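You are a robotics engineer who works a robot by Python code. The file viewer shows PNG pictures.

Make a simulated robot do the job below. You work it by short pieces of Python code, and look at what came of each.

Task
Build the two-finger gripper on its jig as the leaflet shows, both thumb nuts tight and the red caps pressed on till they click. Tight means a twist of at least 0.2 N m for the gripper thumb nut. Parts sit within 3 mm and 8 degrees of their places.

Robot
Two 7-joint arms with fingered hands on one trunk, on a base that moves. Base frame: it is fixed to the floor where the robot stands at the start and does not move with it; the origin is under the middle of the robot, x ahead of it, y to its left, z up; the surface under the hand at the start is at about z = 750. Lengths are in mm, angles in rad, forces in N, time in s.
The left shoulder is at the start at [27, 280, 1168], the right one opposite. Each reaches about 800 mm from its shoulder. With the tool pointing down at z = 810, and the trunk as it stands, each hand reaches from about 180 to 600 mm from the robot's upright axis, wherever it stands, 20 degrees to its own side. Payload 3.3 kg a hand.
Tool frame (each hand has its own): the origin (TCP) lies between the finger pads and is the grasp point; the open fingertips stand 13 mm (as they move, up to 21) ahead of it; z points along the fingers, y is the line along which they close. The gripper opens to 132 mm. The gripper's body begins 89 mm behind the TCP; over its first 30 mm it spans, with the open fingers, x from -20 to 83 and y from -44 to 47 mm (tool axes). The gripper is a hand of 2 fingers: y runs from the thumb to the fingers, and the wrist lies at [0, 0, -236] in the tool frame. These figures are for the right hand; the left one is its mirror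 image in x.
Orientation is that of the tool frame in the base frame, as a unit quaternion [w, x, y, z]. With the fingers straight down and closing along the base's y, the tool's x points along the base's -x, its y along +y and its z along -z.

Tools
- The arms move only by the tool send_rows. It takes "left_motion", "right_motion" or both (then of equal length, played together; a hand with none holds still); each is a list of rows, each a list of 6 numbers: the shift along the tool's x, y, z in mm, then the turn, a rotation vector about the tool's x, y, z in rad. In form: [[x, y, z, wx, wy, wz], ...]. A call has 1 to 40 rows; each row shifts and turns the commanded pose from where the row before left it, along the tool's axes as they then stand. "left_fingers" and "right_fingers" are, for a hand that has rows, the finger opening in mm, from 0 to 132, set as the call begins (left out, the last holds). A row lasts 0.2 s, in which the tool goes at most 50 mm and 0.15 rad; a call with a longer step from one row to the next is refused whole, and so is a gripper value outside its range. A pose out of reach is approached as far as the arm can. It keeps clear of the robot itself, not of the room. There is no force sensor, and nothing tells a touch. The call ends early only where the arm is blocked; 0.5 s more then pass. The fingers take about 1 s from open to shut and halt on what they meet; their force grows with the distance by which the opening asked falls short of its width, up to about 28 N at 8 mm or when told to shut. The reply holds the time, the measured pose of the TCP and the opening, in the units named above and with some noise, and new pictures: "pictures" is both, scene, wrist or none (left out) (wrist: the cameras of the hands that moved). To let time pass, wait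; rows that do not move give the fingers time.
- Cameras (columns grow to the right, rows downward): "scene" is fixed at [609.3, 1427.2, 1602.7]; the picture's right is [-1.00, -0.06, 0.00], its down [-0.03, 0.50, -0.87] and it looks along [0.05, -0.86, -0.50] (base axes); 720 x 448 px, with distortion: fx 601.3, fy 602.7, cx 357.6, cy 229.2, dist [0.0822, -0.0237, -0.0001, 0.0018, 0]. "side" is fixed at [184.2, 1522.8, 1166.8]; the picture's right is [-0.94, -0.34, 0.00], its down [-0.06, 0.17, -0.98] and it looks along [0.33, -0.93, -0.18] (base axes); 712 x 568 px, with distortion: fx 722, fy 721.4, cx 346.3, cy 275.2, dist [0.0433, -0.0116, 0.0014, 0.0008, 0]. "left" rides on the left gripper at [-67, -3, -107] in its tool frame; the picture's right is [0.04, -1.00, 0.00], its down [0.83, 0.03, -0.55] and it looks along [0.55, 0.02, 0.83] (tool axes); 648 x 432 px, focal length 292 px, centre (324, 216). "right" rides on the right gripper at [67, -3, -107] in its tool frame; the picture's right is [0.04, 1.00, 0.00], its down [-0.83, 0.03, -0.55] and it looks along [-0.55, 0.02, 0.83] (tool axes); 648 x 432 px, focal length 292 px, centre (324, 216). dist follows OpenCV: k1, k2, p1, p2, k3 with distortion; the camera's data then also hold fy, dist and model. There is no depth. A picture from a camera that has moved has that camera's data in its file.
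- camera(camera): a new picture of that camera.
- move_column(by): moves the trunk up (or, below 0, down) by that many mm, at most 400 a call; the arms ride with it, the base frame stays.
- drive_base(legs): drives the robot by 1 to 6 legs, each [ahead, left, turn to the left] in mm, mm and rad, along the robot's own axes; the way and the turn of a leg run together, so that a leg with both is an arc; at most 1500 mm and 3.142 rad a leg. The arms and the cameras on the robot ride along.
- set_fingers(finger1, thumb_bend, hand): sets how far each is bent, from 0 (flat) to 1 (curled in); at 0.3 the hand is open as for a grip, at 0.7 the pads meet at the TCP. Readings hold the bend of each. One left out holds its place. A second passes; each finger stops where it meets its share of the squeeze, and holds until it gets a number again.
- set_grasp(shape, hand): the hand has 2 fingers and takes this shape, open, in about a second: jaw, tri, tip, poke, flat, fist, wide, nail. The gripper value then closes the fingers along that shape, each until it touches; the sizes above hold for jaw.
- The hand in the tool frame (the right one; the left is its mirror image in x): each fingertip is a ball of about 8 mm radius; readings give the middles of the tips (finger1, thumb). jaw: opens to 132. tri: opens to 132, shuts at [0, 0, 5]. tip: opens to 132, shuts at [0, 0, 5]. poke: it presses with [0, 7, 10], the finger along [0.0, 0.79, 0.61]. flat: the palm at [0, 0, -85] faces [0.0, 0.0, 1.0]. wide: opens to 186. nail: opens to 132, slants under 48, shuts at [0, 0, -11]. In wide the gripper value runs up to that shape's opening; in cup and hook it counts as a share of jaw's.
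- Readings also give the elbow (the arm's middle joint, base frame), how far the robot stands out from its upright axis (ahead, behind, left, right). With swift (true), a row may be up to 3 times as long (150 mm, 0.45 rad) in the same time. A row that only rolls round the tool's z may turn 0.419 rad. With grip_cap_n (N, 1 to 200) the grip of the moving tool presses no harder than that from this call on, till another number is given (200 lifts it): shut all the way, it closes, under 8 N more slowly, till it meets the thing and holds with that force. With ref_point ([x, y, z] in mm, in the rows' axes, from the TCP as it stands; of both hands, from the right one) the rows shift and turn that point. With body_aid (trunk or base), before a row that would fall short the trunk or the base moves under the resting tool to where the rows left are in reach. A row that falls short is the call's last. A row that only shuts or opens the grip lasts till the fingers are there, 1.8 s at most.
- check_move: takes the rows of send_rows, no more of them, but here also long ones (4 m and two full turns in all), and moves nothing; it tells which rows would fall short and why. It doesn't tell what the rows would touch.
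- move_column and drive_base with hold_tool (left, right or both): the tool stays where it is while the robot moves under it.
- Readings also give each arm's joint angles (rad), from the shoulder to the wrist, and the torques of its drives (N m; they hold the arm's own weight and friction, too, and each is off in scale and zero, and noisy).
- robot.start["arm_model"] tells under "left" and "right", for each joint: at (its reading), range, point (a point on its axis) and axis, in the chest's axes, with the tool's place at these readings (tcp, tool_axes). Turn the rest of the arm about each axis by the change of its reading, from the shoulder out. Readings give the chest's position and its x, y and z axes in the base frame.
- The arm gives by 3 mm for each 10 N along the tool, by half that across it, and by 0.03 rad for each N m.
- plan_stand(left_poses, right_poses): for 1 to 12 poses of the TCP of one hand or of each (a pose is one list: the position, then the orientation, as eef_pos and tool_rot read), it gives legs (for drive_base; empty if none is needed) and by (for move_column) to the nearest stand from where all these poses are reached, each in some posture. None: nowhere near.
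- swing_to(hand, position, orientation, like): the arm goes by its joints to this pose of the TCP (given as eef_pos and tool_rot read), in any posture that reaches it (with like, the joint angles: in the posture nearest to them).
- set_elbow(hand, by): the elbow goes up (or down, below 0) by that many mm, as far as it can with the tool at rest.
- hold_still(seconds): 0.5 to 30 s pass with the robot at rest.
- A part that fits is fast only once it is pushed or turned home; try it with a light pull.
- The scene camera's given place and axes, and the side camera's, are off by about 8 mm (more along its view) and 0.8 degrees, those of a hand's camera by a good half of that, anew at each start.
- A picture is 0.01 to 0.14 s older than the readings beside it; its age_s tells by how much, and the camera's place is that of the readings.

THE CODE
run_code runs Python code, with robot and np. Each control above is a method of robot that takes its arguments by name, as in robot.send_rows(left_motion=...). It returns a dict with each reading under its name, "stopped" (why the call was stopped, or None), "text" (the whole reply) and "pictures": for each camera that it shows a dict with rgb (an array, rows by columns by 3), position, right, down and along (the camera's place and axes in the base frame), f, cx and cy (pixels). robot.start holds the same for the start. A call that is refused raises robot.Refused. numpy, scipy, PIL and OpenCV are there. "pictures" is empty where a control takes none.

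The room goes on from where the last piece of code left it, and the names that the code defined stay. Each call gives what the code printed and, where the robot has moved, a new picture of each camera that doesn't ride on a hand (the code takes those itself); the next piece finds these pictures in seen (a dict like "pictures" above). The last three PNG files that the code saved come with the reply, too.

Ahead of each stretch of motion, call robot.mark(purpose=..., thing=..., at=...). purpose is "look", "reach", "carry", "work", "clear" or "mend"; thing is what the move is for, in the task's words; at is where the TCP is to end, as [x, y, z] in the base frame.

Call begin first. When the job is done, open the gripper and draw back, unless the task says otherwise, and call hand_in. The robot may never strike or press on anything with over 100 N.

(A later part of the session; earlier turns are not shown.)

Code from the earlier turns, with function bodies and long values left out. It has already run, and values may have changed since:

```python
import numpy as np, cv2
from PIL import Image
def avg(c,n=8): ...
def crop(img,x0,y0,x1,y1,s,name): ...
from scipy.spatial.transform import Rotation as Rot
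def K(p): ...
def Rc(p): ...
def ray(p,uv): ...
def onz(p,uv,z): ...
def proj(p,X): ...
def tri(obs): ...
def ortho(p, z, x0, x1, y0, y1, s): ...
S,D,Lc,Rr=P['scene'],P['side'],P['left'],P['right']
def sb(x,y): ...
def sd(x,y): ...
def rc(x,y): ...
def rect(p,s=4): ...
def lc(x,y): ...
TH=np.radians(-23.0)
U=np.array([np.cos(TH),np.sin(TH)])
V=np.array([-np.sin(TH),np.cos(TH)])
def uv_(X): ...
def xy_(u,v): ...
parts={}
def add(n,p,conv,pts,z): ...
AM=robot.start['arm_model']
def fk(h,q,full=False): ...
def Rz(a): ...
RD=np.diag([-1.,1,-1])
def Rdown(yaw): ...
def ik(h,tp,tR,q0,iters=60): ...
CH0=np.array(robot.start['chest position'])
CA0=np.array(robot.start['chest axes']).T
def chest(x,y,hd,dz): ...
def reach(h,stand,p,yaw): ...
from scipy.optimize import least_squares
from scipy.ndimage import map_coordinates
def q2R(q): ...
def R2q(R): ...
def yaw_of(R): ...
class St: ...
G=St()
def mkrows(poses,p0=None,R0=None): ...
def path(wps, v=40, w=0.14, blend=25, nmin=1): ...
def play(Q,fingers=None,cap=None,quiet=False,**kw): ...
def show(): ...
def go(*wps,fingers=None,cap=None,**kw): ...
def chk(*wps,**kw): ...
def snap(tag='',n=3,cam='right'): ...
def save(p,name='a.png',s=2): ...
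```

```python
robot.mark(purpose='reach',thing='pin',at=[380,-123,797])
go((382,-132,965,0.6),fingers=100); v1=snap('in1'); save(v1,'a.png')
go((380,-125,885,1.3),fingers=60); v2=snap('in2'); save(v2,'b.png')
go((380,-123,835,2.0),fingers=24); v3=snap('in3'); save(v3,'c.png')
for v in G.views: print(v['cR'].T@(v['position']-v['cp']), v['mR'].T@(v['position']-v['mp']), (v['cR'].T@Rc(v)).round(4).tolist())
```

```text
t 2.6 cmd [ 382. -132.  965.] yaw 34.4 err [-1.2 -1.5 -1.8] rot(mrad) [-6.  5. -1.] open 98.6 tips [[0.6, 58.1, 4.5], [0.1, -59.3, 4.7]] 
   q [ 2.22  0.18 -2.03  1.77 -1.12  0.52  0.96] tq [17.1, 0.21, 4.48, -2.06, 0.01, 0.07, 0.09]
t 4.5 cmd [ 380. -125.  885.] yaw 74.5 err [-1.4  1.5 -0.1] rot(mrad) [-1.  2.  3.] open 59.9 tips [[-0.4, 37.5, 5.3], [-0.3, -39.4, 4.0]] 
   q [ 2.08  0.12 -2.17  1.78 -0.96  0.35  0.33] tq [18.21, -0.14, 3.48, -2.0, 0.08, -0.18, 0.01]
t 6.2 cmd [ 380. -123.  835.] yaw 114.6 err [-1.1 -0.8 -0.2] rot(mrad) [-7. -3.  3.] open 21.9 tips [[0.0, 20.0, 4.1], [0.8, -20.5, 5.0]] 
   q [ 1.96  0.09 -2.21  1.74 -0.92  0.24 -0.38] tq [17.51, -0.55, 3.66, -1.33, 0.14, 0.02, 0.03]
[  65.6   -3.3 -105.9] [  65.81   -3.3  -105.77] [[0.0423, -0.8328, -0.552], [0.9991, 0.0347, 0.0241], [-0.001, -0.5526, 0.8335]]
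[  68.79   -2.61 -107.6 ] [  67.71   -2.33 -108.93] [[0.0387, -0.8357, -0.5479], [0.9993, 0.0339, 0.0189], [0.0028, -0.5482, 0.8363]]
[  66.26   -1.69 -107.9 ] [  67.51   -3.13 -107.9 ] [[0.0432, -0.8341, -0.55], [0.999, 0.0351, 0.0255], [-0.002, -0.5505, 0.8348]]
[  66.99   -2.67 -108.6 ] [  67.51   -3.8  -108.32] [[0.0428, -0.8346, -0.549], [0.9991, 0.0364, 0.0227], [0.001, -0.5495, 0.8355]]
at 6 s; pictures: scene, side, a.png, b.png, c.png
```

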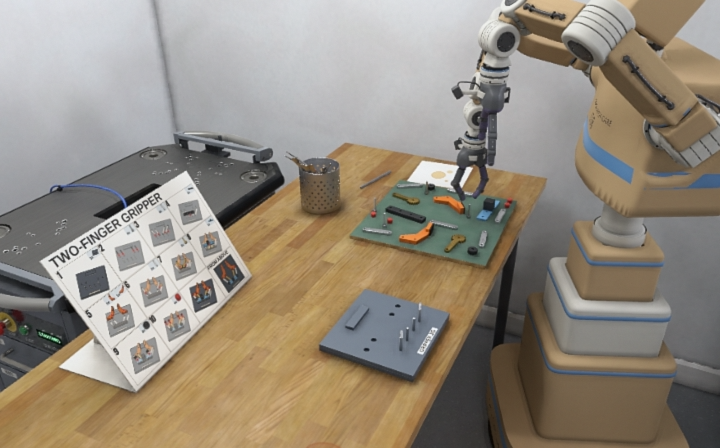

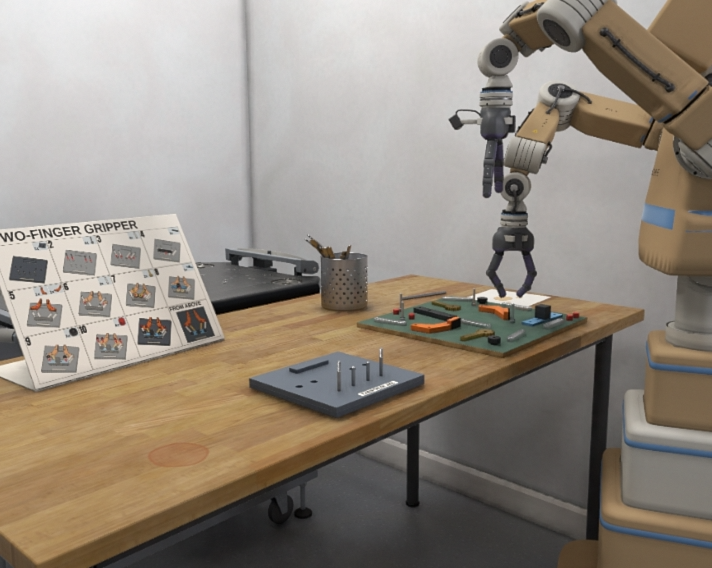

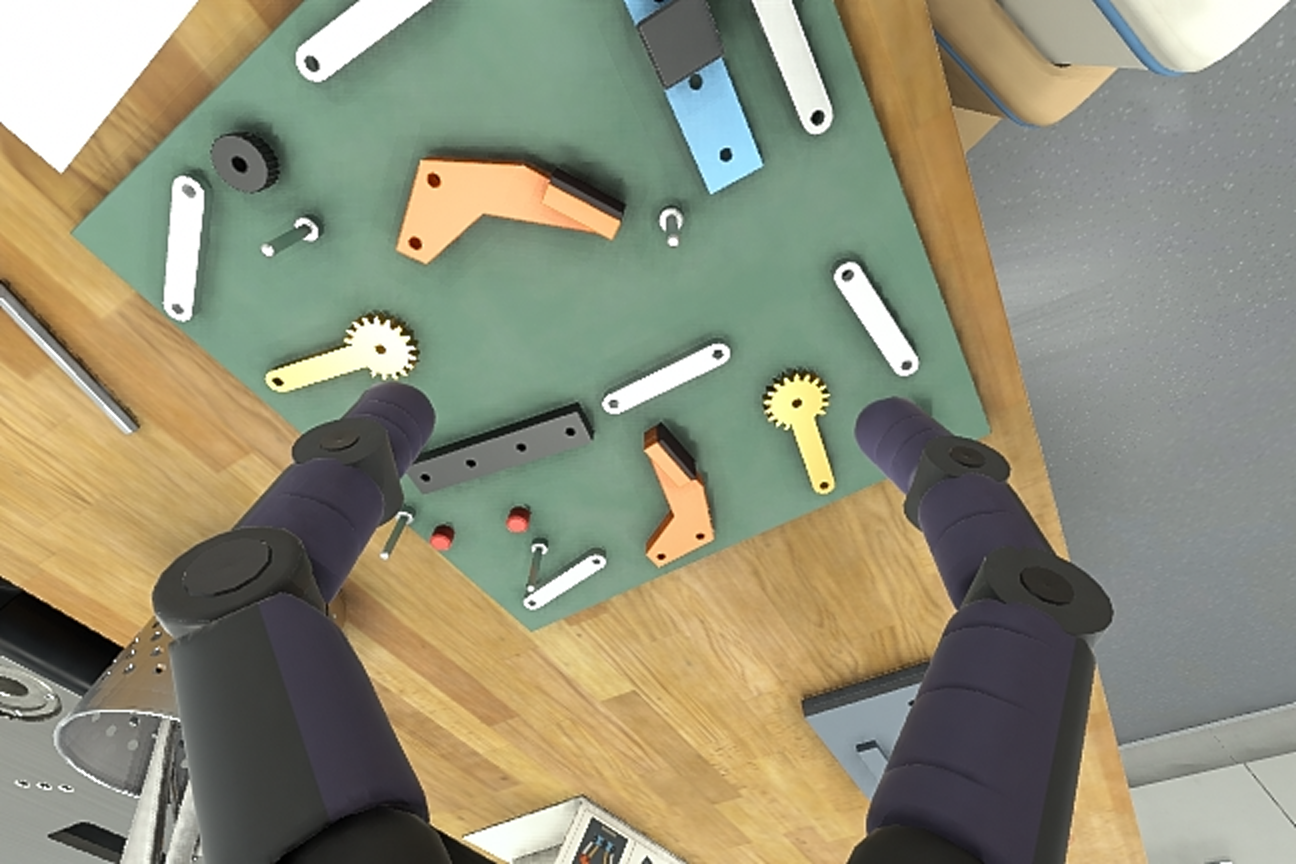

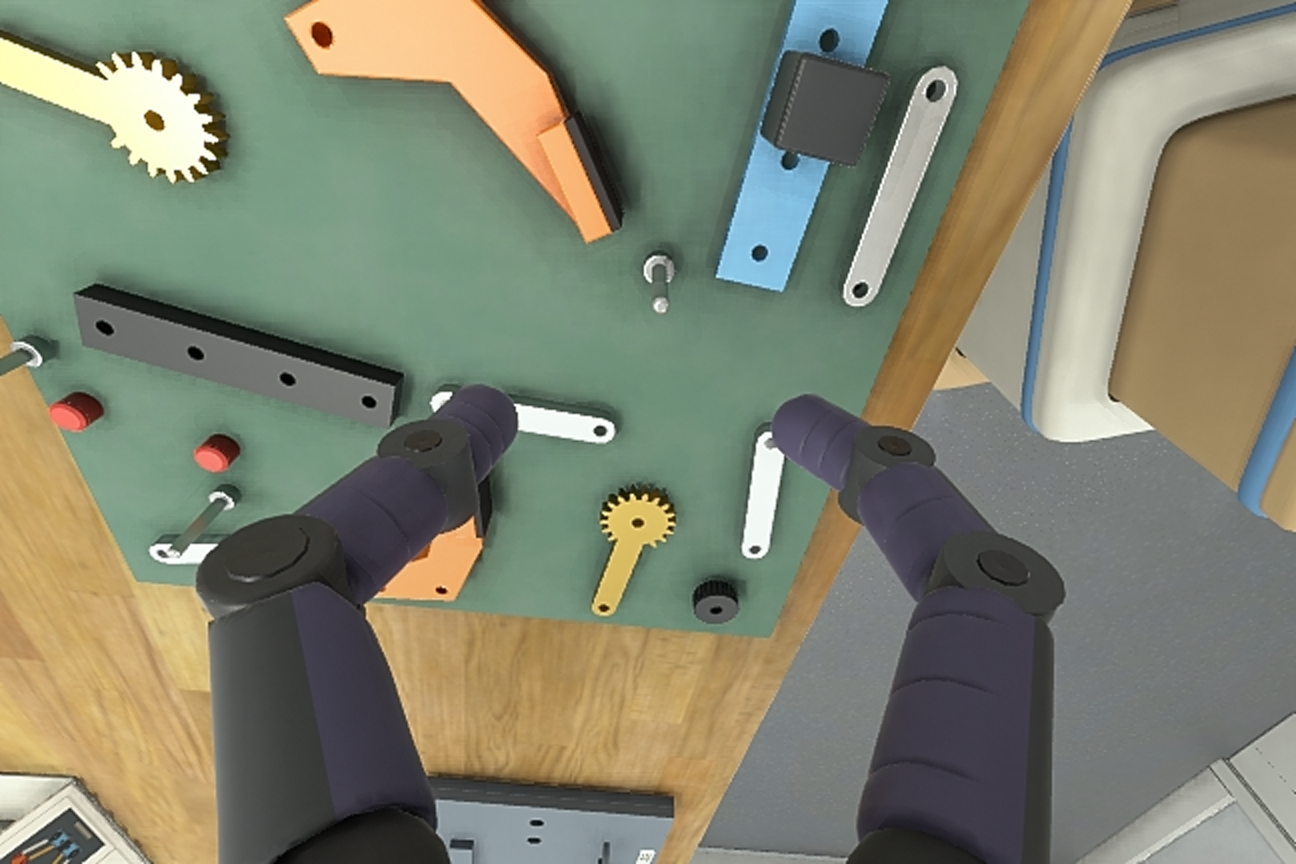

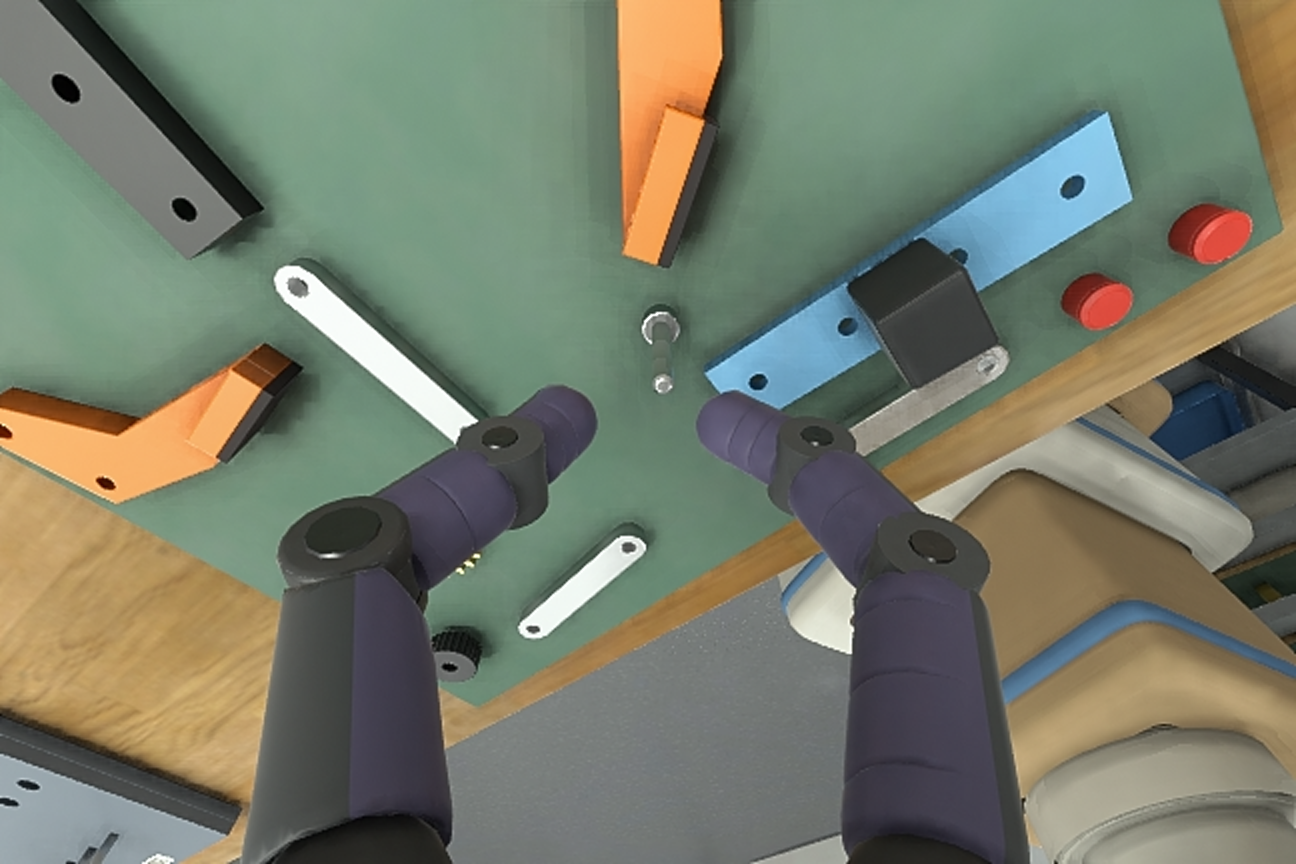

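```python
F,CX,CY=292.5,324.,216.
def pj(C,R,X):
    c=(np.asarray(X,float)-C)@R
    return np.stack([F*c[...,0]/c[...,2]+CX,F*c[...,1]/c[...,2]+CY],-1)
def bp(C,R,uv,z):
    uv=np.asarray(uv,float); d=np.stack([(uv[...,0]-CX)/F,(uv[...,1]-CY)/F,np.ones(uv.shape[:-1])],-1)@R.T
    return C+d*((z-C[2])/d[...,2])[...,None]
def samp(img,uv):
    return np.stack([map_coordinates(img[...,k].astype(np.float32),[uv[...,1],uv[...,0]],order=1,mode='nearest') for k in range(img.shape[2])],-1)
def edges(img,uv,n,rng=3.,w=None,pol=0,sig=None):
    # search along n; w: colour weights (signed) or None for colour magnitude
    s=np.arange(-rng-1,rng+1.01,0.125)
    t=np.stack([-n[:,1],n[:,0]],-1)
    pr=sum(samp(img,uv[:,None,:]+s[None,:,None]*n[:,None,:]+o*t[:,None,:]) for o in(-.5,0,.5))/3
    from scipy.ndimage import gaussian_filter1d
    g=gaussian_filter1d(pr,3.5,axis=1,order=1)*8
    if w is None: m=np.linalg.norm(g,axis=2)/np.sqrt(3)
    else:
        m=g@np.array(w,float); m=np.abs(m) if pol==0 else m*pol
    mm=m*(np.exp(-.5*(s/sig)**2) if sig else 1); mm[:,:8]=-1; mm[:,-8:]=-1
    k=mm.argmax(1); i=np.arange(len(k))
    # centroid of the peak
    idx=np.clip(k[:,None]+np.arange(-10,11)[None],0,len(s)-1); mk=m[i,k]
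    ww=np.clip(m[i[:,None],idx]-.5*mk[:,None],0,None)
    off=(ww*s[idx]).sum(1)/(ww.sum(1)+1e-9)
    ok=(k>8)&(k<len(s)-9)&(uv[:,0]>3)&(uv[:,0]<644)&(uv[:,1]>3)&(uv[:,1]<428)
    return uv+off[:,None]*n,np.where(ok,mk,0)
def fitcirc(p,C,R,X,r,w=(1/3,1/3,1/3),pol=1,rngs=(3,2,1.5),a0=0,a1=2*np.pi,fixr=False,N=48):
    X=np.array(X,float); a=np.linspace(a0,a1,N,endpoint=False); d=np.c_[np.cos(a),np.sin(a),0*a]; tn=np.c_[-np.sin(a),np.cos(a),0*a]
    for rng in rngs:
        uv=pj(C,R,X+r*d); t=pj(C,R,X+r*d+.01*tn)-uv; n=np.c_[t[:,1],-t[:,0]]; n/=np.linalg.norm(n,axis=1,keepdims=True)
        n*=np.sign(((pj(C,R,X+(r+.01)*d)-uv)*n).sum(1))[:,None]
        e,m=edges(p['rgb'],uv,n,rng,w,pol); ok=m>max(6,.25*np.percentile(m,75))
        if ok.sum()<10: return None
        W=bp(C,R,e[ok],X[2])[:,:2]
        f=lambda x: np.linalg.norm(W-x[:2],axis=1)-(r if fixr else x[2])
        s=least_squares(f,[X[0],X[1],r],loss='soft_l1',f_scale=.15); X[:2]=s.x[:2]; r=s.x[2]
    return X,r,np.sqrt(np.mean(s.fun**2)),ok.mean()
h2=lambda x,y:np.array([(x+.5)/2-.5,(y+.5)/2-.5])
ob={0:{k:rc(*v) for k,v in dict(L1a=(775,788),L1b=(724,891),L2a=(861,187),L2b=(1038,248),L3a=(756,407),L3b=(664,555),L4a=(203,196),L4b=(149,378),L5a=(112,585),L5b=(163,722),L6a=(688,28),G1a=(909,404),G1b=(1033,496),G2a=(369,649),G2b=(290,750),B1=(632,623),B2=(585,677),B3=(539,732),B4=(499,780),F1a=(893,673),F1b=(856,733),F2a=(317,416),F2b=(337,500),V1=(607,157),V2=(520,102),N1=(1116,337),N2=(140,526)).items()},
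1:{k:h2(*v) for k,v in dict(L1a=(598,561),L1b=(531,603),L2a=(847,273),L2b=(907,365),L3a=(719,353),L3b=(612,404),L4b=(312,63),L5a=(188,189),L5b=(177,308),L6a=(817,117),G1a=(797,403),G1b=(824,485),G2a=(380,349),G2b=(278,381),B1=(570,432),B2=(521,447),B3=(471,463),B4=(425,477),F1a=(700,536),F1b=(661,556),F2a=(433,179),F2b=(415,242),V1=(726,154),V2=(696,81),N2=(239,164)).items()},
2:{k:h2(*v) for k,v in dict(L2b=(754,549),L3a=(600,430),L6a=(860,290),L6b=(935,90),G1a=(638,522),G1b=(603,608),G2a=(154,120),B1=(369,402),B2=(288,379),B3=(195,353),B4=(104,327),F1a=(441,590),F2b=(321,34),V1=(759,253),V3=(829,39),N1=(716,609),L1b=(162,552)).items()},
3:{k:h2(*v) for k,v in dict(L2a=(628,547),L2b=(533,629),L3b=(297,287),B1=(184,209),B2=(66,88),F1a=(105,483),V1=(758,381),V2=(847,326),V4=(1072,187),N1=(449,667)).items()}}
z0={'L':762,'G':762,'B':768,'F':768,'V':760,'N':768}
OB=[]
for vi,d in ob.items():
    p=G.views[vi];C,R=p['position'],Rc(p)
    for k,uv in d.items():
        res=fitcirc(p,C,R,bp(C,R,uv,z0[k[0]]),3.2)
        if res is None: print(vi,k,'none'); continue
        u2=pj(C,R,res[0]); OB.append((vi,k,u2,res[1]))
        print(vi,k,(u2-uv).round(1),'r %.2f rms %.2f %.2f'%res[1:],end=' | ')
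    print()
```

```text
0 L1a [-0.4 -0.1] r 2.72 rms 0.27 1.00 | 0 L1b [ 0. -0.] r 2.60 rms 0.14 1.00 | 0 L2a [0.3 0.1] r 3.01 rms 0.13 1.00 | 0 L2b [-0.1  0.2] r 3.13 rms 0.09 1.00 | 0 L3a [-0.1  0.1] r 3.02 rms 0.18 1.00 | 0 L3b [0.1 0.2] r 3.04 rms 0.12 1.00 | 0 L4a [0.1 0.3] r 2.94 rms 0.10 1.00 | 0 L4b [-0.2  0.1] r 2.96 rms 0.14 1.00 | 0 L5a [0.1 0.4] r 2.84 rms 0.13 1.00 | 0 L5b [-0.2  0.1] r 2.74 rms 0.12 1.00 | 0 L6a [-0.1  0. ] r 3.02 rms 0.06 1.00 | 0 G1a [-0.1  0.2] r 2.87 rms 0.12 1.00 | 0 G1b [-0.1  0.4] r 2.84 rms 0.18 1.00 | 0 G2a [-0.  -0.2] r 2.57 rms 0.15 1.00 | 0 G2b [-0.2 -0.1] r 2.64 rms 0.13 1.00 | 0 B1 [-0.1  0.1] r 2.78 rms 0.14 1.00 | 0 B2 [0.1 0.1] r 2.67 rms 0.14 1.00 | 0 B3 [0.1 0.2] r 2.70 rms 0.11 1.00 | 0 B4 [-0.   0.2] r 2.64 rms 0.11 1.00 | 0 F1a [0.1 0. ] r 2.88 rms 0.13 1.00 | 0 F1b [ 0.1 -0.1] r 2.89 rms 0.06 1.00 | 0 F2a [-0.   0.2] r 3.08 rms 0.08 1.00 | 0 F2b [-0.1  0. ] r 3.04 rms 0.08 1.00 | 0 V1 [-0.  -0.2] r 2.99 rms 0.08 1.00 | 0 V2 [ 0.1 -0. ] r 3.03 rms 0.12 1.00 | 0 N1 [-0.   0.1] r 3.34 rms 0.15 1.00 | 0 N2 [0.1 0.3] r 3.25 rms 0.11 1.00 | 
1 L1a [-0.9  0.2] r 2.45 rms 0.12 1.00 | 1 L1b [ 0.3 -0.1] r 2.69 rms 0.12 1.00 | 1 L2a [0.2 1. ] r 3.15 rms 0.06 1.00 | 1 L2b [-0.3  0.1] r 2.99 rms 0.09 1.00 | 1 L3a [-0.7  0.5] r 2.92 rms 0.13 1.00 | 1 L3b [ 0.6 -0.2] r 3.01 rms 0.15 1.00 | 1 L4b [-0.2  0.2] r 3.08 rms 0.08 1.00 | 1 L5a [0.2 0.8] r 3.07 rms 0.14 1.00 | 1 L5b [0.  0.3] r 2.91 rms 0.14 1.00 | 1 L6a [0.2 0.2] r 3.10 rms 0.08 1.00 | 1 G1a [-0.2 -0. ] r 2.94 rms 0.14 1.00 | 1 G1b [-0.1  0.1] r 2.82 rms 0.11 1.00 | 1 G2a [0.1 0.1] r 2.80 rms 0.11 1.00 | 1 G2b [-0.3  0.2] r 2.77 rms 0.14 1.00 | 1 B1 [-0.  -0.3] r 2.80 rms 0.09 1.00 | 1 B2 [-0. -0.] r 2.76 rms 0.10 1.00 | 1 B3 [-0.2 -0.1] r 2.78 rms 0.14 1.00 | 1 B4 [0.  0.1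] r 2.74 rms 0.09 1.00 | 1 F1a [-0.1 -0. ] r 2.71 rms 0.11 1.00 | 1 F1b [-0.1  0.2] r 2.83 rms 0.11 1.00 | 1 F2a [0.2 0.5] r 3.18 rms 0.09 1.00 | 1 F2b [-0.   0.5] r 3.17 rms 0.07 1.00 | 1 V1 [-0.2  0.2] r 3.01 rms 0.11 1.00 | 1 V2 [-0.3  0.3] r 3.08 rms 0.08 0.94 | 1 N2 [0. 0.] r 3.43 rms 0.06 1.00 | 
2 L2b [0.3 0.2] r 2.94 rms 0.12 1.00 | 2 L3a [-0.1  0.3] r 3.02 rms 0.06 1.00 | 2 L6a [ 0. -0.] r 3.14 rms 0.10 1.00 | 2 L6b [0.1 0.3] r 3.23 rms 0.06 1.00 | 2 G1a [-0.3  0.3] r 3.04 rms 0.08 1.00 | 2 G1b [ 0.2 -0.1] r 2.97 rms 0.17 1.00 | 2 G2a [0.  0.2] r 3.12 rms 0.09 1.00 | 2 B1 [-0.2 -0.2] r 2.99 rms 0.05 1.00 | 2 B2 [-0.4 -0. ] r 3.01 rms 0.08 1.00 | 2 B3 [0.1 0. ] r 3.03 rms 0.06 1.00 | 2 B4 [0.2 0.3] r 3.05 rms 0.10 1.00 | 2 F1a [0.  0.1] r 2.82 rms 0.14 1.00 | 2 F2b [0.3 0.2] r 3.29 rms 0.09 1.00 | 2 V1 [ 0.1 -0. ] r 3.13 rms 0.06 1.00 | 2 V3 [-0.2  0.7] r 3.22 rms 0.05 1.00 | 2 N1 [-0.1  0.6] r 3.10 rms 0.23 1.00 | 2 L1b [0.1 0.9] r 2.73 rms 0.27 1.00 | 
3 L2a [0.1 0. ] r 3.08 rms 0.15 1.00 | 3 L2b [-0.1 -0.1] r 2.97 rms 0.21 1.00 | 3 L3b [ 0.2 -0. ] r 3.26 rms 0.11 1.00 | 3 B1 [-0.   0.1] r 3.19 rms 0.05 1.00 | 3 B2 [-0.3  0.1] r 3.20 rms 0.04 1.00 | 3 F1a [0.2 0.1] r 3.07 rms 0.11 1.00 | 3 V1 [-0.1  0.4] r 3.20 rms 0.07 1.00 | 3 V2 [0.2 0.2] r 3.24 rms 0.06 1.00 | 3 V4 [ 0.1 -0.1] r 3.26 rms 0.05 1.00 | 3 N1 [0. 0.] r 3.27 rms 0.21 1.00 |
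at 6 s; pictures: none, as the robot has not moved
```

```python
LUT=(255*(np.arange(256)/255.)**2.2).astype(np.float32)
def lin(p):
    if 'lin' not in p: p['lin']=LUT[p['rgb']]
    return p['lin']
MR0=Rot.from_matrix([v['mR'].T@Rc(v) for v in G.views]).mean().as_matrix()
Mt0=np.array([67,-3,-107.]); print(MR0.round(4).tolist())
def rays(uv):
    d=np.stack([(uv[...,0]-CX)/F,(uv[...,1]-CY)/F,np.ones(uv.shape[:-1])],-1); return d/np.linalg.norm(d,axis=-1,keepdims=True)
def tipedge(p,c,side,r=8.,rngs=(6,3,2),arc=(-25,105)):
    # c: sphere centre in camera frame; side +1 = finger on picture's right
    for rng in rngs:
        d=c/np.linalg.norm(c); e1=np.cross([0,1,0],d); e1/=np.linalg.norm(e1); e2=np.cross(d,e1)
        a=np.radians(np.linspace(*arc,40)); rad=-side*np.cos(a)[:,None]*e1-np.sin(a)[:,None]*e2
        al=np.arcsin(r/np.linalg.norm(c)); I=np.eye(3)
        uv=pj(0,I,d+np.tan(al)*rad); n=pj(0,I,d+np.tan(al)*1.01*rad)-uv; n/=np.linalg.norm(n,axis=1,keepdims=True)
        e,m=edges(lin(p),uv,n,rng,(0,1,0),1); ok=m>3
        rr=rays(e[ok]); D=np.linalg.norm(c)
        f=lambda x: np.r_[(np.arccos(rr@x/np.linalg.norm(x))-np.arcsin(r/np.linalg.norm(x)))*F,(np.linalg.norm(x)-D)*.05]
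        s=least_squares(f,c,loss='soft_l1',f_scale=.3); c=s.x
    return c,e[ok],np.sqrt(np.mean(s.fun**2))
TE=[]
vis=[]
for vi,p in enumerate(G.views):
    row=[]
    for j,side in((0,1),(1,-1)):
        c0=MR0.T@(p['tips'][j]-Mt0)
        c,e,rms=tipedge(p,c0,side,rngs=(12,6,3,2)); TE.append((vi,j,e))
        print(vi,j,p['tips'][j],'->',MR0@c+Mt0,'rms',round(rms,2),len(e))
        u=pj(0,np.eye(3),c).round().astype(int); im=cv2.resize(p['rgb'][u[1]-30:u[1]+30,u[0]-30:u[0]+30],None,fx=6,fy=6,interpolation=cv2.INTER_CUBIC)
        for q in e: cv2.circle(im,tuple(((q-u+30+.5)*6-.5).round().astype(int).tolist()),1,(255,0,0),-1)
        row.append(im)
    vis.append(np.vstack(row))
Image.fromarray(np.hstack(vis)).save('a.png')
```

```text
[[0.0406, -0.8319, -0.5535], [0.9992, 0.0339, 0.0223], [0.0002, -0.5539, 0.8326]]
0 0 [-0.1 74.4  4.7] -> [-5.25 71.3   6.  ] rms 0.18 40
0 1 [  0.  -74.7   5.1] -> [ 23.76 -47.47 -41.23] rms 0.58 31
1 0 [ 0.6 58.1  4.5] -> [-7.27 57.43  9.  ] rms 0.23 40
1 1 [  0.1 -59.3   4.7] -> [ 10.07 -47.   -20.12] rms 0.66 34
2 0 [-0.4 37.5  5.3] -> [-1.82 34.52 -0.69] rms 0.77 36
2 1 [ -0.3 -39.4   4. ] -> [  0.03 -35.66  -4.79] rms 0.19 39
3 0 [ 0.  20.   4.1] -> [-3.02 18.45  1.89] rms 0.42 40
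3 1 [  0.8 -20.5   5. ] -> [  0.65 -19.15  -4.89] rms 0.23 40
at 6 s; pictures: a.png
```

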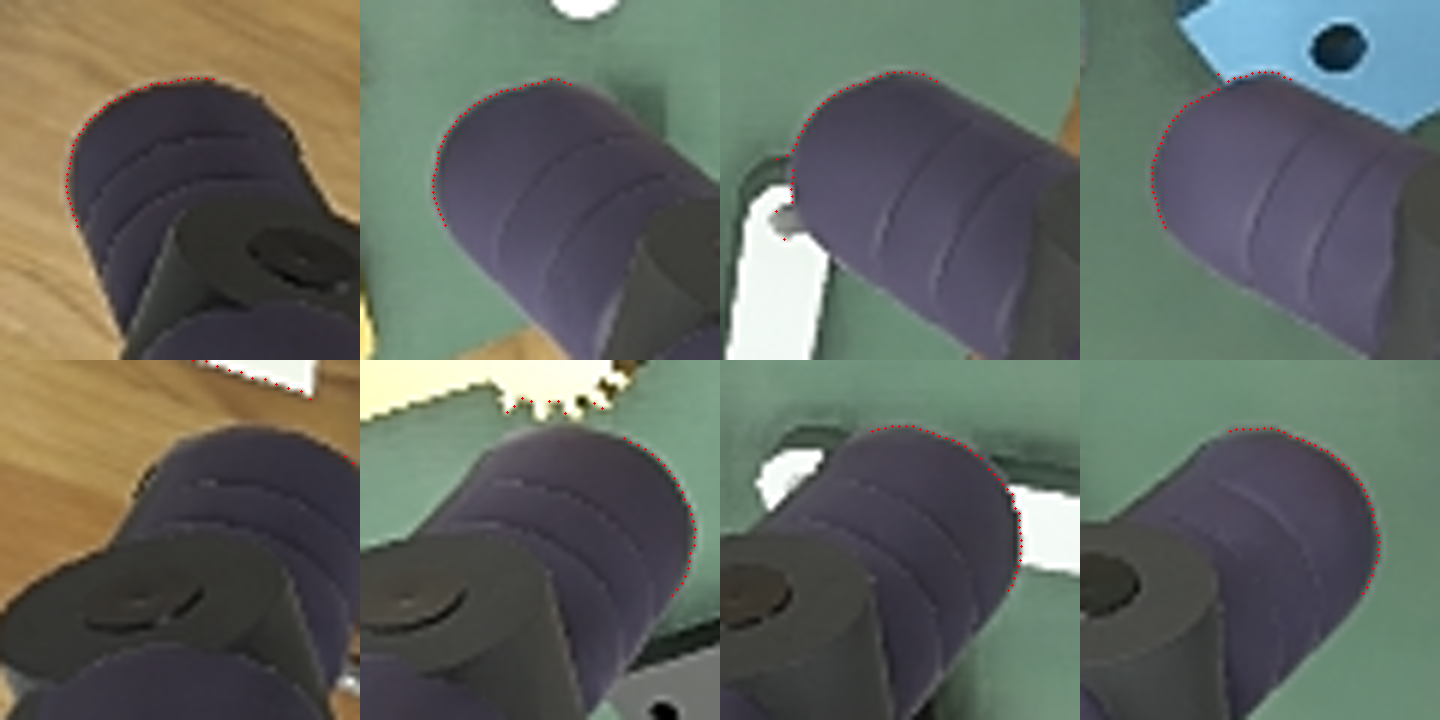

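```python
def tipfit(p,j,Mt,MR,off=(0,0,0),rngs=(5,3,2)):
    c0=MR.T@(p['tips'][j]+np.array(off)-Mt)
    return tipedge(p,c0,(1,-1)[j],r=(8.2,8.8)[j],rngs=rngs)
TB=[]
for vi,p in enumerate(G.views):
    for j in (0,1):
        c,e,rms=tipfit(p,j,Mt0,MR0,off=(-4,-1,0),rngs=(4,3,2))
        print(vi,j,MR0@c+Mt0,round(rms,2),len(e))
        if rms<.5: TB.append((vi,j,pj(0,np.eye(3),c)))
OB=[]
for vi,d in ob.items():
    p=G.views[vi];C,R=p['position'],Rc(p)
    for k,uv in d.items():
        res=fitcirc({'rgb':lin(p)},C,R,bp(C,R,uv,z0[k[0]]),3.2)
        if res is not None and res[2]<.25: OB.append((vi,k,pj(C,R,res[0]),res[1]))
keys=sorted({o[1] for o in OB}); cls='LGBFVN'
X0={k:bp(G.views[vi]['position'],Rc(G.views[vi]),uv,z0[k[0]]) for vi,k,uv,_ in OB}
def rv(x): return Rot.from_rotvec(x).as_matrix()
def lg(R): return Rot.from_matrix(R).as_rotvec()
nv=4
def unpack(x):
    Mt=Mt0+x[:3];MR=rv(x[3:6]/1000)@MR0
    T=[(G.views[i]['cp']+x[6+6*i:9+6*i],rv(x[9+6*i:12+6*i]/1000)@G.views[i]['cR']) for i in range(nv)]
    o=6+6*nv; zc=dict(zip(cls,x[o:o+6])); o+=6
    return Mt,MR,T,{k:np.r_[x[o+2*i:o+2*i+2],zc[k[0]]] for i,k in enumerate(keys)}
def res(x):
    Mt,MR,T,X=unpack(x); r=[x[:3]/3,x[3:6]/5]
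    for i,(tp,tR) in enumerate(T):
        v=G.views[i]; R2=Rc(v)@MR0.T
        r+=[(tp-v['mp'])/.7,lg(tR@v['mR'].T)/.003,(tp+tR@Mt0-v['position'])/.8,lg(tR@R2.T)/.003,x[6+6*i:9+6*i]/1.2,x[9+6*i:12+6*i]/5]
    for vi,j,uv in TB: r.append((pj(Mt,MR,G.views[vi]['tips'][j])-uv)/1.3)
    for vi,k,uv,_ in OB:
        tp,tR=T[vi]; r.append((pj(tp+tR@Mt,tR@MR,X[k])-uv)/.12)
    return np.concatenate(r)
x0=np.r_[np.zeros(6+6*nv),[z0[c] for c in cls],np.concatenate([X0[k][:2] for k in keys])]
s=least_squares(res,x0,loss='soft_l1',f_scale=2); Mt,MR,T,X=unpack(s.x)
cov=np.linalg.inv(s.jac.T@s.jac); sd_=np.sqrt(np.diag(cov))
print('mount',s.x[:6],sd_[:6]); print(s.x[6:30].reshape(4,6)); print('z',dict(zip(cls,s.x[30:36].round(2))),sd_[30:36])
print('pix rms',np.sqrt(np.mean(s.fun[-2*len(OB):]**2))*.12,'tips',s.fun[-2*len(OB)-2*len(TB):-2*len(OB)]*1.3)
for a,b in [('L1a','L1b'),('L2a','L2b'),('L3a','L3b'),('L4a','L4b'),('L5a','L5b'),('L6a','L6b'),('G1a','G1b'),('G2a','G2b'),('B1','B4'),('B2','B3'),('V1','V4'),('V2','V3'),('F1a','F1b'),('F2a','F2b')]: print(a,X[a],X[b],np.linalg.norm(X[a]-X[b]).round(2))
print([round(o[3],2) for o in OB if o[0]>=2])
```

```text
0 0 [-6.88 72.99  8.54] 0.18 40
0 1 [ 13.44 -58.97 -23.27] 0.62 19
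1 0 [-9.08 58.91 11.83] 0.23 40
1 1 [ 26.7  -34.33 -51.31] 0.66 24
2 0 [-5.24 36.4   5.03] 0.23 37
2 1 [ -6.69 -38.93   5.47] 0.19 39
3 0 [-4.76 18.99  4.6 ] 0.42 40
3 1 [ -6.   -20.76   5.35] 0.23 40
mount [ 8.53  0.34 -2.96 -2.49 -9.49  2.03] [0.44 0.46 0.64 1.43 1.37 4.26]
[[ 0.56 -0.38 -0.67  0.4   1.57  1.18]
 [-1.37 -0.81  0.13 -4.29  3.17 -0.8 ]
 [-1.17  0.73  0.13 -2.52  1.7   1.72]
 [-0.64 -0.33  0.05 -3.77 -2.38  1.73]]
z {'L': np.float64(769.32), 'G': np.float64(769.04), 'B': np.float64(773.42), 'F': np.float64(773.09), 'V': np.float64(768.25), 'N': np.float64(776.33)} [0.97 1.06 1.08 1.09 0.96 1.02]
pix rms 0.0482901526988879 tips [ 1.56  0.91  1.2  -0.16 -1.64 -0.22 -0.63 -0.48 -0.35  1.    0.52 -2.6 ]
L1a [600.65 -17.46 769.32] [669.   -32.24 769.32] 69.93
L2a [340.71 -29.64 769.32] [357.37  38.36 769.32] 70.01
L3a [417.55 -55.08 769.32] [481.08 -84.36 769.32] 69.96
L4a [ 352.75 -261.53  769.32] [ 415.93 -291.68  769.32] 70.01
L5a [ 504.86 -322.57  769.32] [ 573.91 -312.59  769.32] 69.76
L6a [297.56 -96.42 769.32] [ 270.82 -161.15  769.32] 70.03
G1a [414.25   5.14 769.04] [449.62  65.63 769.04] 70.07
G2a [ 530.99 -213.13  769.04] [ 587.58 -254.05  769.04] 69.83
B1 [511.47 -95.9  773.42] [ 598.82 -152.75  773.42] 104.22
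B2 [ 539.91 -114.45  773.42] [ 570.33 -134.29  773.42] 36.32
V1 [ 334.84 -120.1   768.25] [ 289.41 -214.    768.25] 104.31
V2 [ 320.08 -150.62  768.25] [ 304.43 -183.4   768.25] 36.33
F1a [532.36  25.54 773.09] [564.86  15.61 773.09] 33.98
F2a [ 427.06 -226.98  773.09] [ 460.51 -221.58  773.09] 33.88
[np.float64(3.05), np.float64(3.14), np.float64(3.22), np.float64(3.27), np.float64(3.2), np.float64(3.17), np.float64(3.18), np.float64(3.12), np.float64(3.2), np.float64(3.19), np.float64(3.21), np.float64(2.99), np.float64(3.37), np.float64(3.22), np.float64(3.27), np.float64(3.4), np.float64(3.16), np.float64(3.06), np.float64(3.29), np.float64(3.29), np.float64(3.28), np.float64(3.19), np.float64(3.26), np.float64(3.28), np.float64(3.32), np.float64(3.49)]
at 6 s; pictures: none, as the robot has not moved
```

```python
TB=[]
for vi,p in enumerate(G.views):
    for j in (0,1):
        c,e,rms=tipfit(p,j,Mt,MR,rngs=(3,2,2))
        print(vi,j,p['tips'][j],MR@c+Mt,round(rms,2),len(e))
        if rms<.5: TB.append((vi,j,pj(0,np.eye(3),c)))
s=least_squares(res,s.x,loss='soft_l1',f_scale=2); Mt,MR,T,X=unpack(s.x)
cov=np.linalg.inv(s.jac.T@s.jac); sd_=np.sqrt(np.diag(cov))
print('mount',s.x[:6],sd_[:6]); print(s.x[6:30].reshape(4,6)); print('z',s.x[30:36],sd_[30:36])
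for i in range(4):
    v=G.views[i]; v['C']=T[i][0]+T[i][1]@Mt; v['Rw']=T[i][1]@MR
def tri2(obs):
    A=np.zeros((3,3));b=np.zeros(3)
    for p,uv in obs:
        v=p['Rw']@rays(np.array(uv,float));M=np.eye(3)-np.outer(v,v);A+=M;b+=M@p['C']
    X=np.linalg.solve(A,b)
    return X,[np.round(pj(p['C'],p['Rw'],X)-uv,1).tolist() for p,uv in obs]
def zoom(p,uv,h=30,s=8,w=None):
    w=w or h
    M=np.array([[s,0,(w-uv[0])*s],[0,s,(h-uv[1])*s]],float)
    return cv2.warpAffine(p['rgb'],M,(int(2*w*s),int(2*h*s)),flags=cv2.INTER_CUBIC)
Vw=G.views
print('mat',tri2([(Vw[0],rc(1263,257)),(Vw[1],h2(990,434)),(Vw[2],h2(771,637)),(Vw[3],h2(481,706))]))
print('mat',tri2([(Vw[0],rc(752,937)),(Vw[1],h2(534,630)),(Vw[2],h2(137,581))]))
print('mat',tri2([(Vw[0],rc(44,703)),(Vw[1],h2(72,233))]))
print('pin tip',tri2([(Vw[0],rc(597,298)),(Vw[1],h2(673,240)),(Vw[2],h2(660,306)),(Vw[3],h2(663,383))]))
Image.fromarray(np.hstack([zoom(Vw[1],h2(671,226),30,12,16),zoom(Vw[2],h2(660,282),30,12,16),zoom(Vw[3],h2(661,350),30,12,16)])).save('a.png')
```

```text
0 0 [-0.1 74.4  4.7] [ 0.21 73.64  4.99] 0.18 40
0 1 [  0.  -74.7   5.1] [ -2.18 -75.53   6.87] 0.17 40
1 0 [ 0.6 58.1  4.5] [-1.82 59.4   8.02] 0.23 40
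1 1 [  0.1 -59.3   4.7] [  0.8  -57.84   2.34] 0.51 39
2 0 [-0.4 37.5  5.3] [ 2.61 36.64  0.5 ] 0.32 38
2 1 [ -0.3 -39.4   4. ] [  0.82 -38.48   1.95] 0.19 39
3 0 [ 0.  20.   4.1] [ 2.69 19.45  0.85] 0.34 39
3 1 [  0.8 -20.5   5. ] [  1.53 -20.29   1.69] 0.23 40
mount [ 8.76  0.47 -3.06 -2.41 -9.57  4.49] [0.38 0.45 0.54 1.42 1.37 4.06]
[[ 0.62 -0.44 -0.61  0.35  1.35  1.14]
 [-1.31 -0.79  0.14 -4.32  3.09 -0.82]
 [-1.18  0.78  0.11 -2.59  1.69  1.72]
 [-0.74 -0.35  0.   -3.88 -2.34  1.78]]
z [769.28 769.   773.38 773.05 768.18 776.3 ] [0.94 1.02 1.04 1.05 0.93 0.99]
mat (array([358.24, 126.69, 760.85]), [[-0.1, -0.3], [0.4, -1.0], [-0.4, 0.0], [-1.2, 0.7]])
mat (array([712.6 ,  -9.31, 758.37]), [[0.0, -0.1], [-0.7, 0.6], [1.2, -0.2]])
mat (array([ 575.81, -376.72,  751.65]), [[-0.3, -0.1], [0.4, 0.3]])
pin tip (array([ 374.27, -122.8 ,  805.34]), [[-0.2, 0.1], [0.3, 0.1], [0.3, -0.4], [-0.4, 0.2]])
at 6 s; pictures: a.png
```

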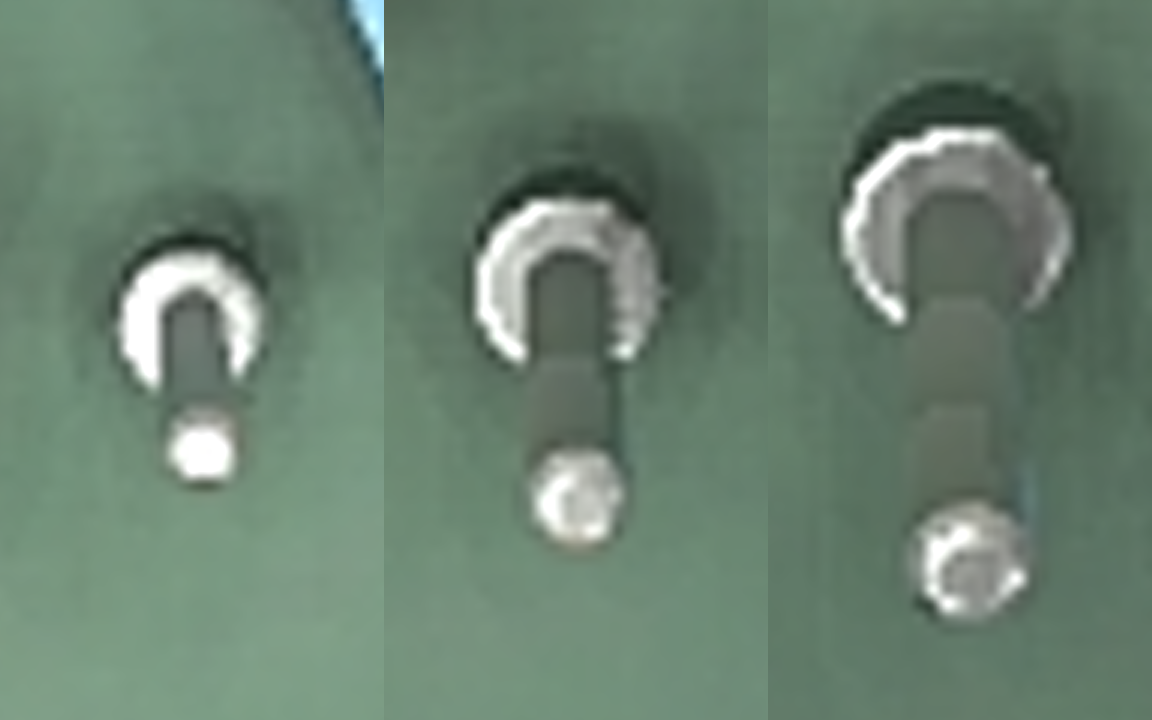

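```python
G.Mt,G.MR=Mt.copy(),MR.copy()
def toolpose(v):
    tp=(v['mp']+v['position']-v['mR']@Mt0+.6*v['cp'])/2.6
    tR=Rot.from_matrix([v['mR'],Rc(v)@MR0.T,v['cR']]).mean([1,1,.6]).as_matrix()
    return tp,tR
def snap(tag='',n=3,cam='right'):
    p=avg(cam,n); r=G.last
    p.update(tag=tag,cp=G.p.copy(),cR=G.R.copy(),mp=np.array(r['right_eef_pos']),mR=q2R(r['right_tool_rot']),tips=np.array(r['right_fingertips']),opening=r['right_opening'],base=r['robot x, y, heading'],id=len(G.views),q=np.array(r['right_joint angles']),chest=(np.array(r['chest position']),np.array(r['chest axes']).T))
    tp,tR=toolpose(p); p['C']=tp+tR@G.Mt; p['Rw']=tR@G.MR
    G.views.append(p); return p
def mark_(im,uv,c0,h,s,col=(255,0,0),w=None):
    w=w or h
    for q in np.atleast_2d(uv):
        x,y=((q-c0+[w,h])*s).round().astype(int).tolist(); cv2.circle(im,(x,y),2,col,-1)
go((375,-122.7,822,2.0),(375,-122.7,800.5,2.0),v=15,blend=6)
v=snap('pinC at')
c0=pj(G.Mt,G.MR,[0,0,5]); im=zoom(v,c0,60,8,80)
mark_(im,pj(G.Mt,G.MR,np.array([[0,0,-5],[0,0,5],[0,0,34]])),c0,60,8,w=80)
Image.fromarray(im).save('a.png'); save(v,'b.png')
```

```text
t 7.3 cmd [ 375.  -122.7  800.5] yaw 114.6 err [-1.6 -0.1  0.1] rot(mrad) [-4.  0. -2.] open 21.9 tips [[0.0, 20.0, 4.1], [0.8, -20.5, 5.0]] 
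   q [ 1.87  0.07 -2.25  1.72 -0.89  0.17 -0.38] tq [17.89, -0.48, 4.29, -0.59, 0.02, -0.13, 0.1]
at 7 s; pictures: scene, side, a.png, b.png
```

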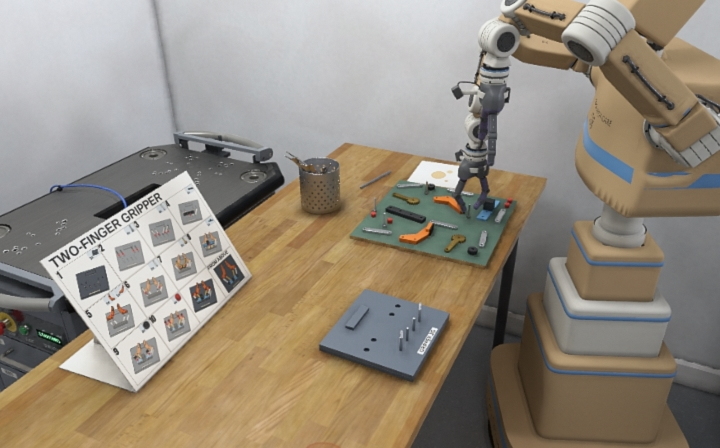

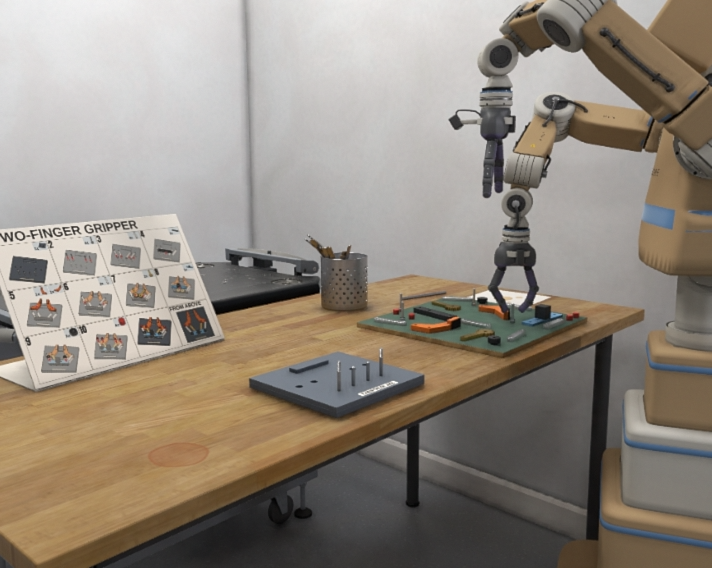

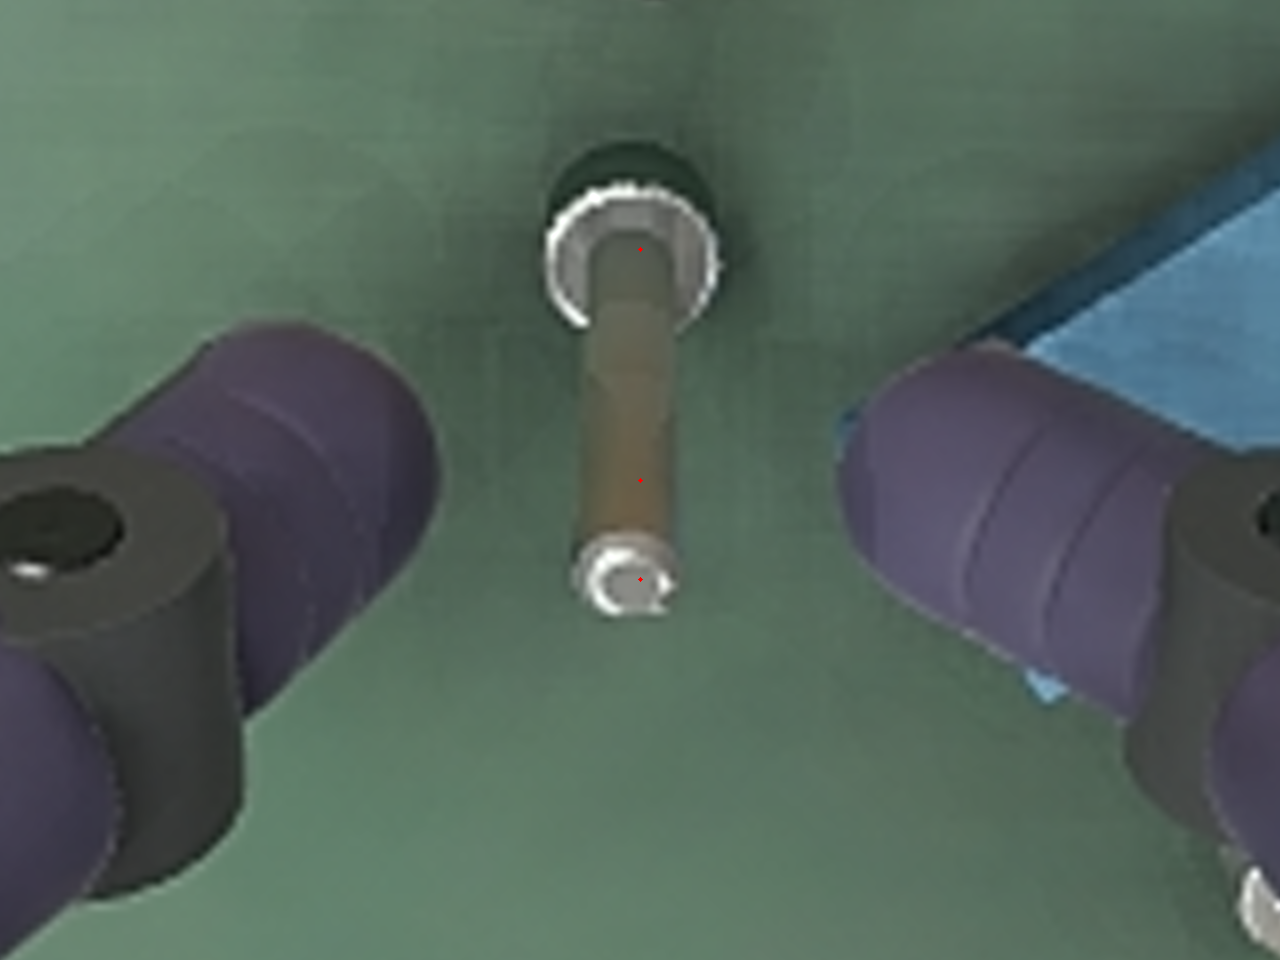

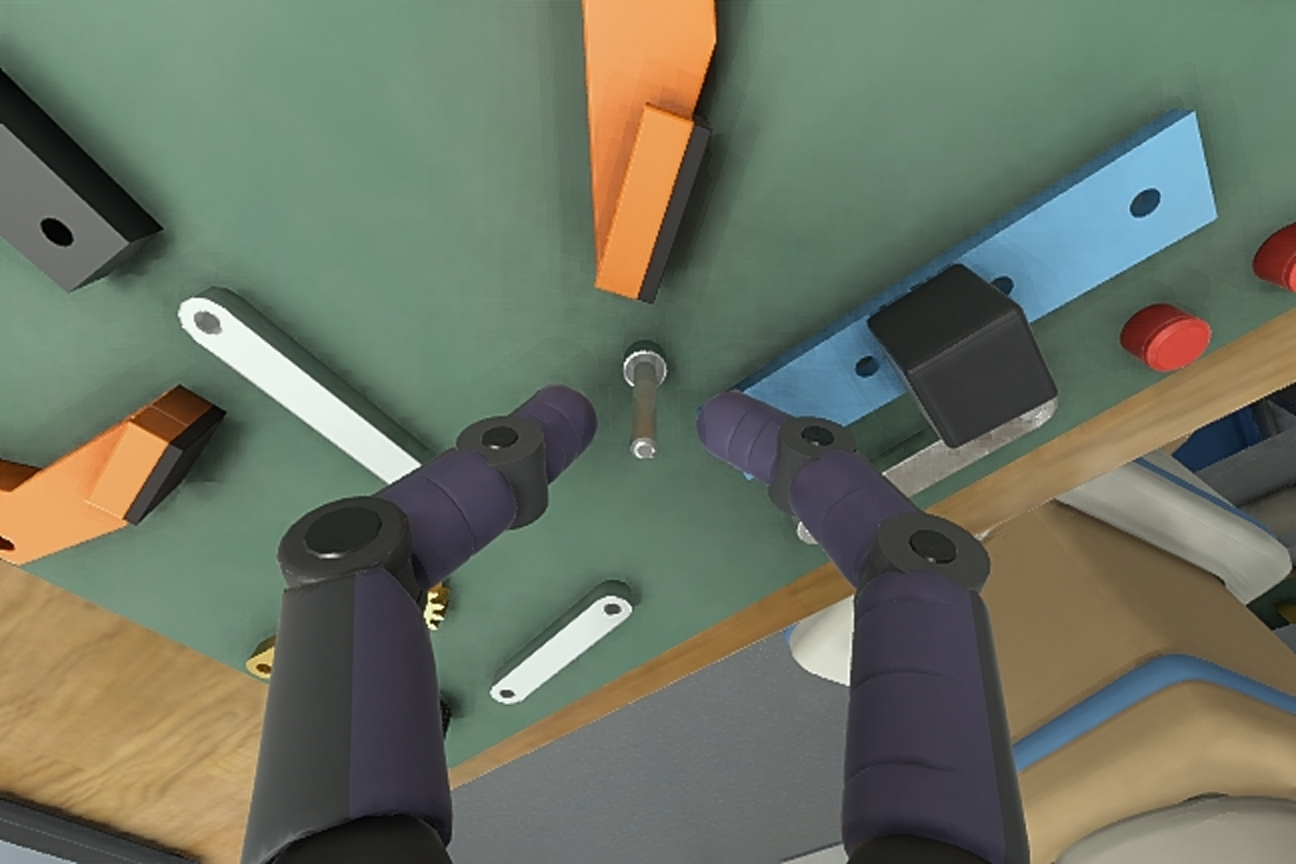

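```python
def grip(op,cap=None,n=1):
    return play([np.r_[G.p,G.yaw]]*n,fingers=op,cap=cap)
def tipview(v,h=60,w=80,s=6,c=(0,0,5)):
    return zoom(v,pj(G.Mt,G.MR,c),h,s,w)
grip(0,7); va=snap('pinC gripped')
robot.mark(purpose='carry',thing='pin',at=[578,319,806])
go((375,-122.7,880,2.0),v=30); vb=snap('pinC lifted')
Image.fromarray(np.hstack([tipview(va),tipview(vb)])).save('a.png')
```

```text
t 8.8 cmd [ 375.  -122.7  800.5] yaw 114.6 err [-1.5  0.   0.3] rot(mrad) [-4.  0. -2.] open 0.7 tips [[0.7, 9.4, 5.1], [0.2, -9.6, 5.5]] 
   q [ 1.87  0.07 -2.24  1.72 -0.89  0.17 -0.38] tq [17.83, -0.54, 3.64, -0.73, -0.03, -0.04, 0.04]
t 10.1 cmd [ 375.  -122.7  880. ] yaw 114.6 err [-0.6  0.1  1.3] rot(mrad) [-4.  0. -2.] open 0.8 tips [[0.7, 9.4, 5.1], [0.2, -9.6, 5.5]] 
   q [ 2.06  0.12 -2.14  1.8  -0.99  0.33 -0.35] tq [17.5, 0.23, 4.07, -1.98, -0.08, 0.02, -0.01]
at 10 s; pictures: scene, side, a.png
```

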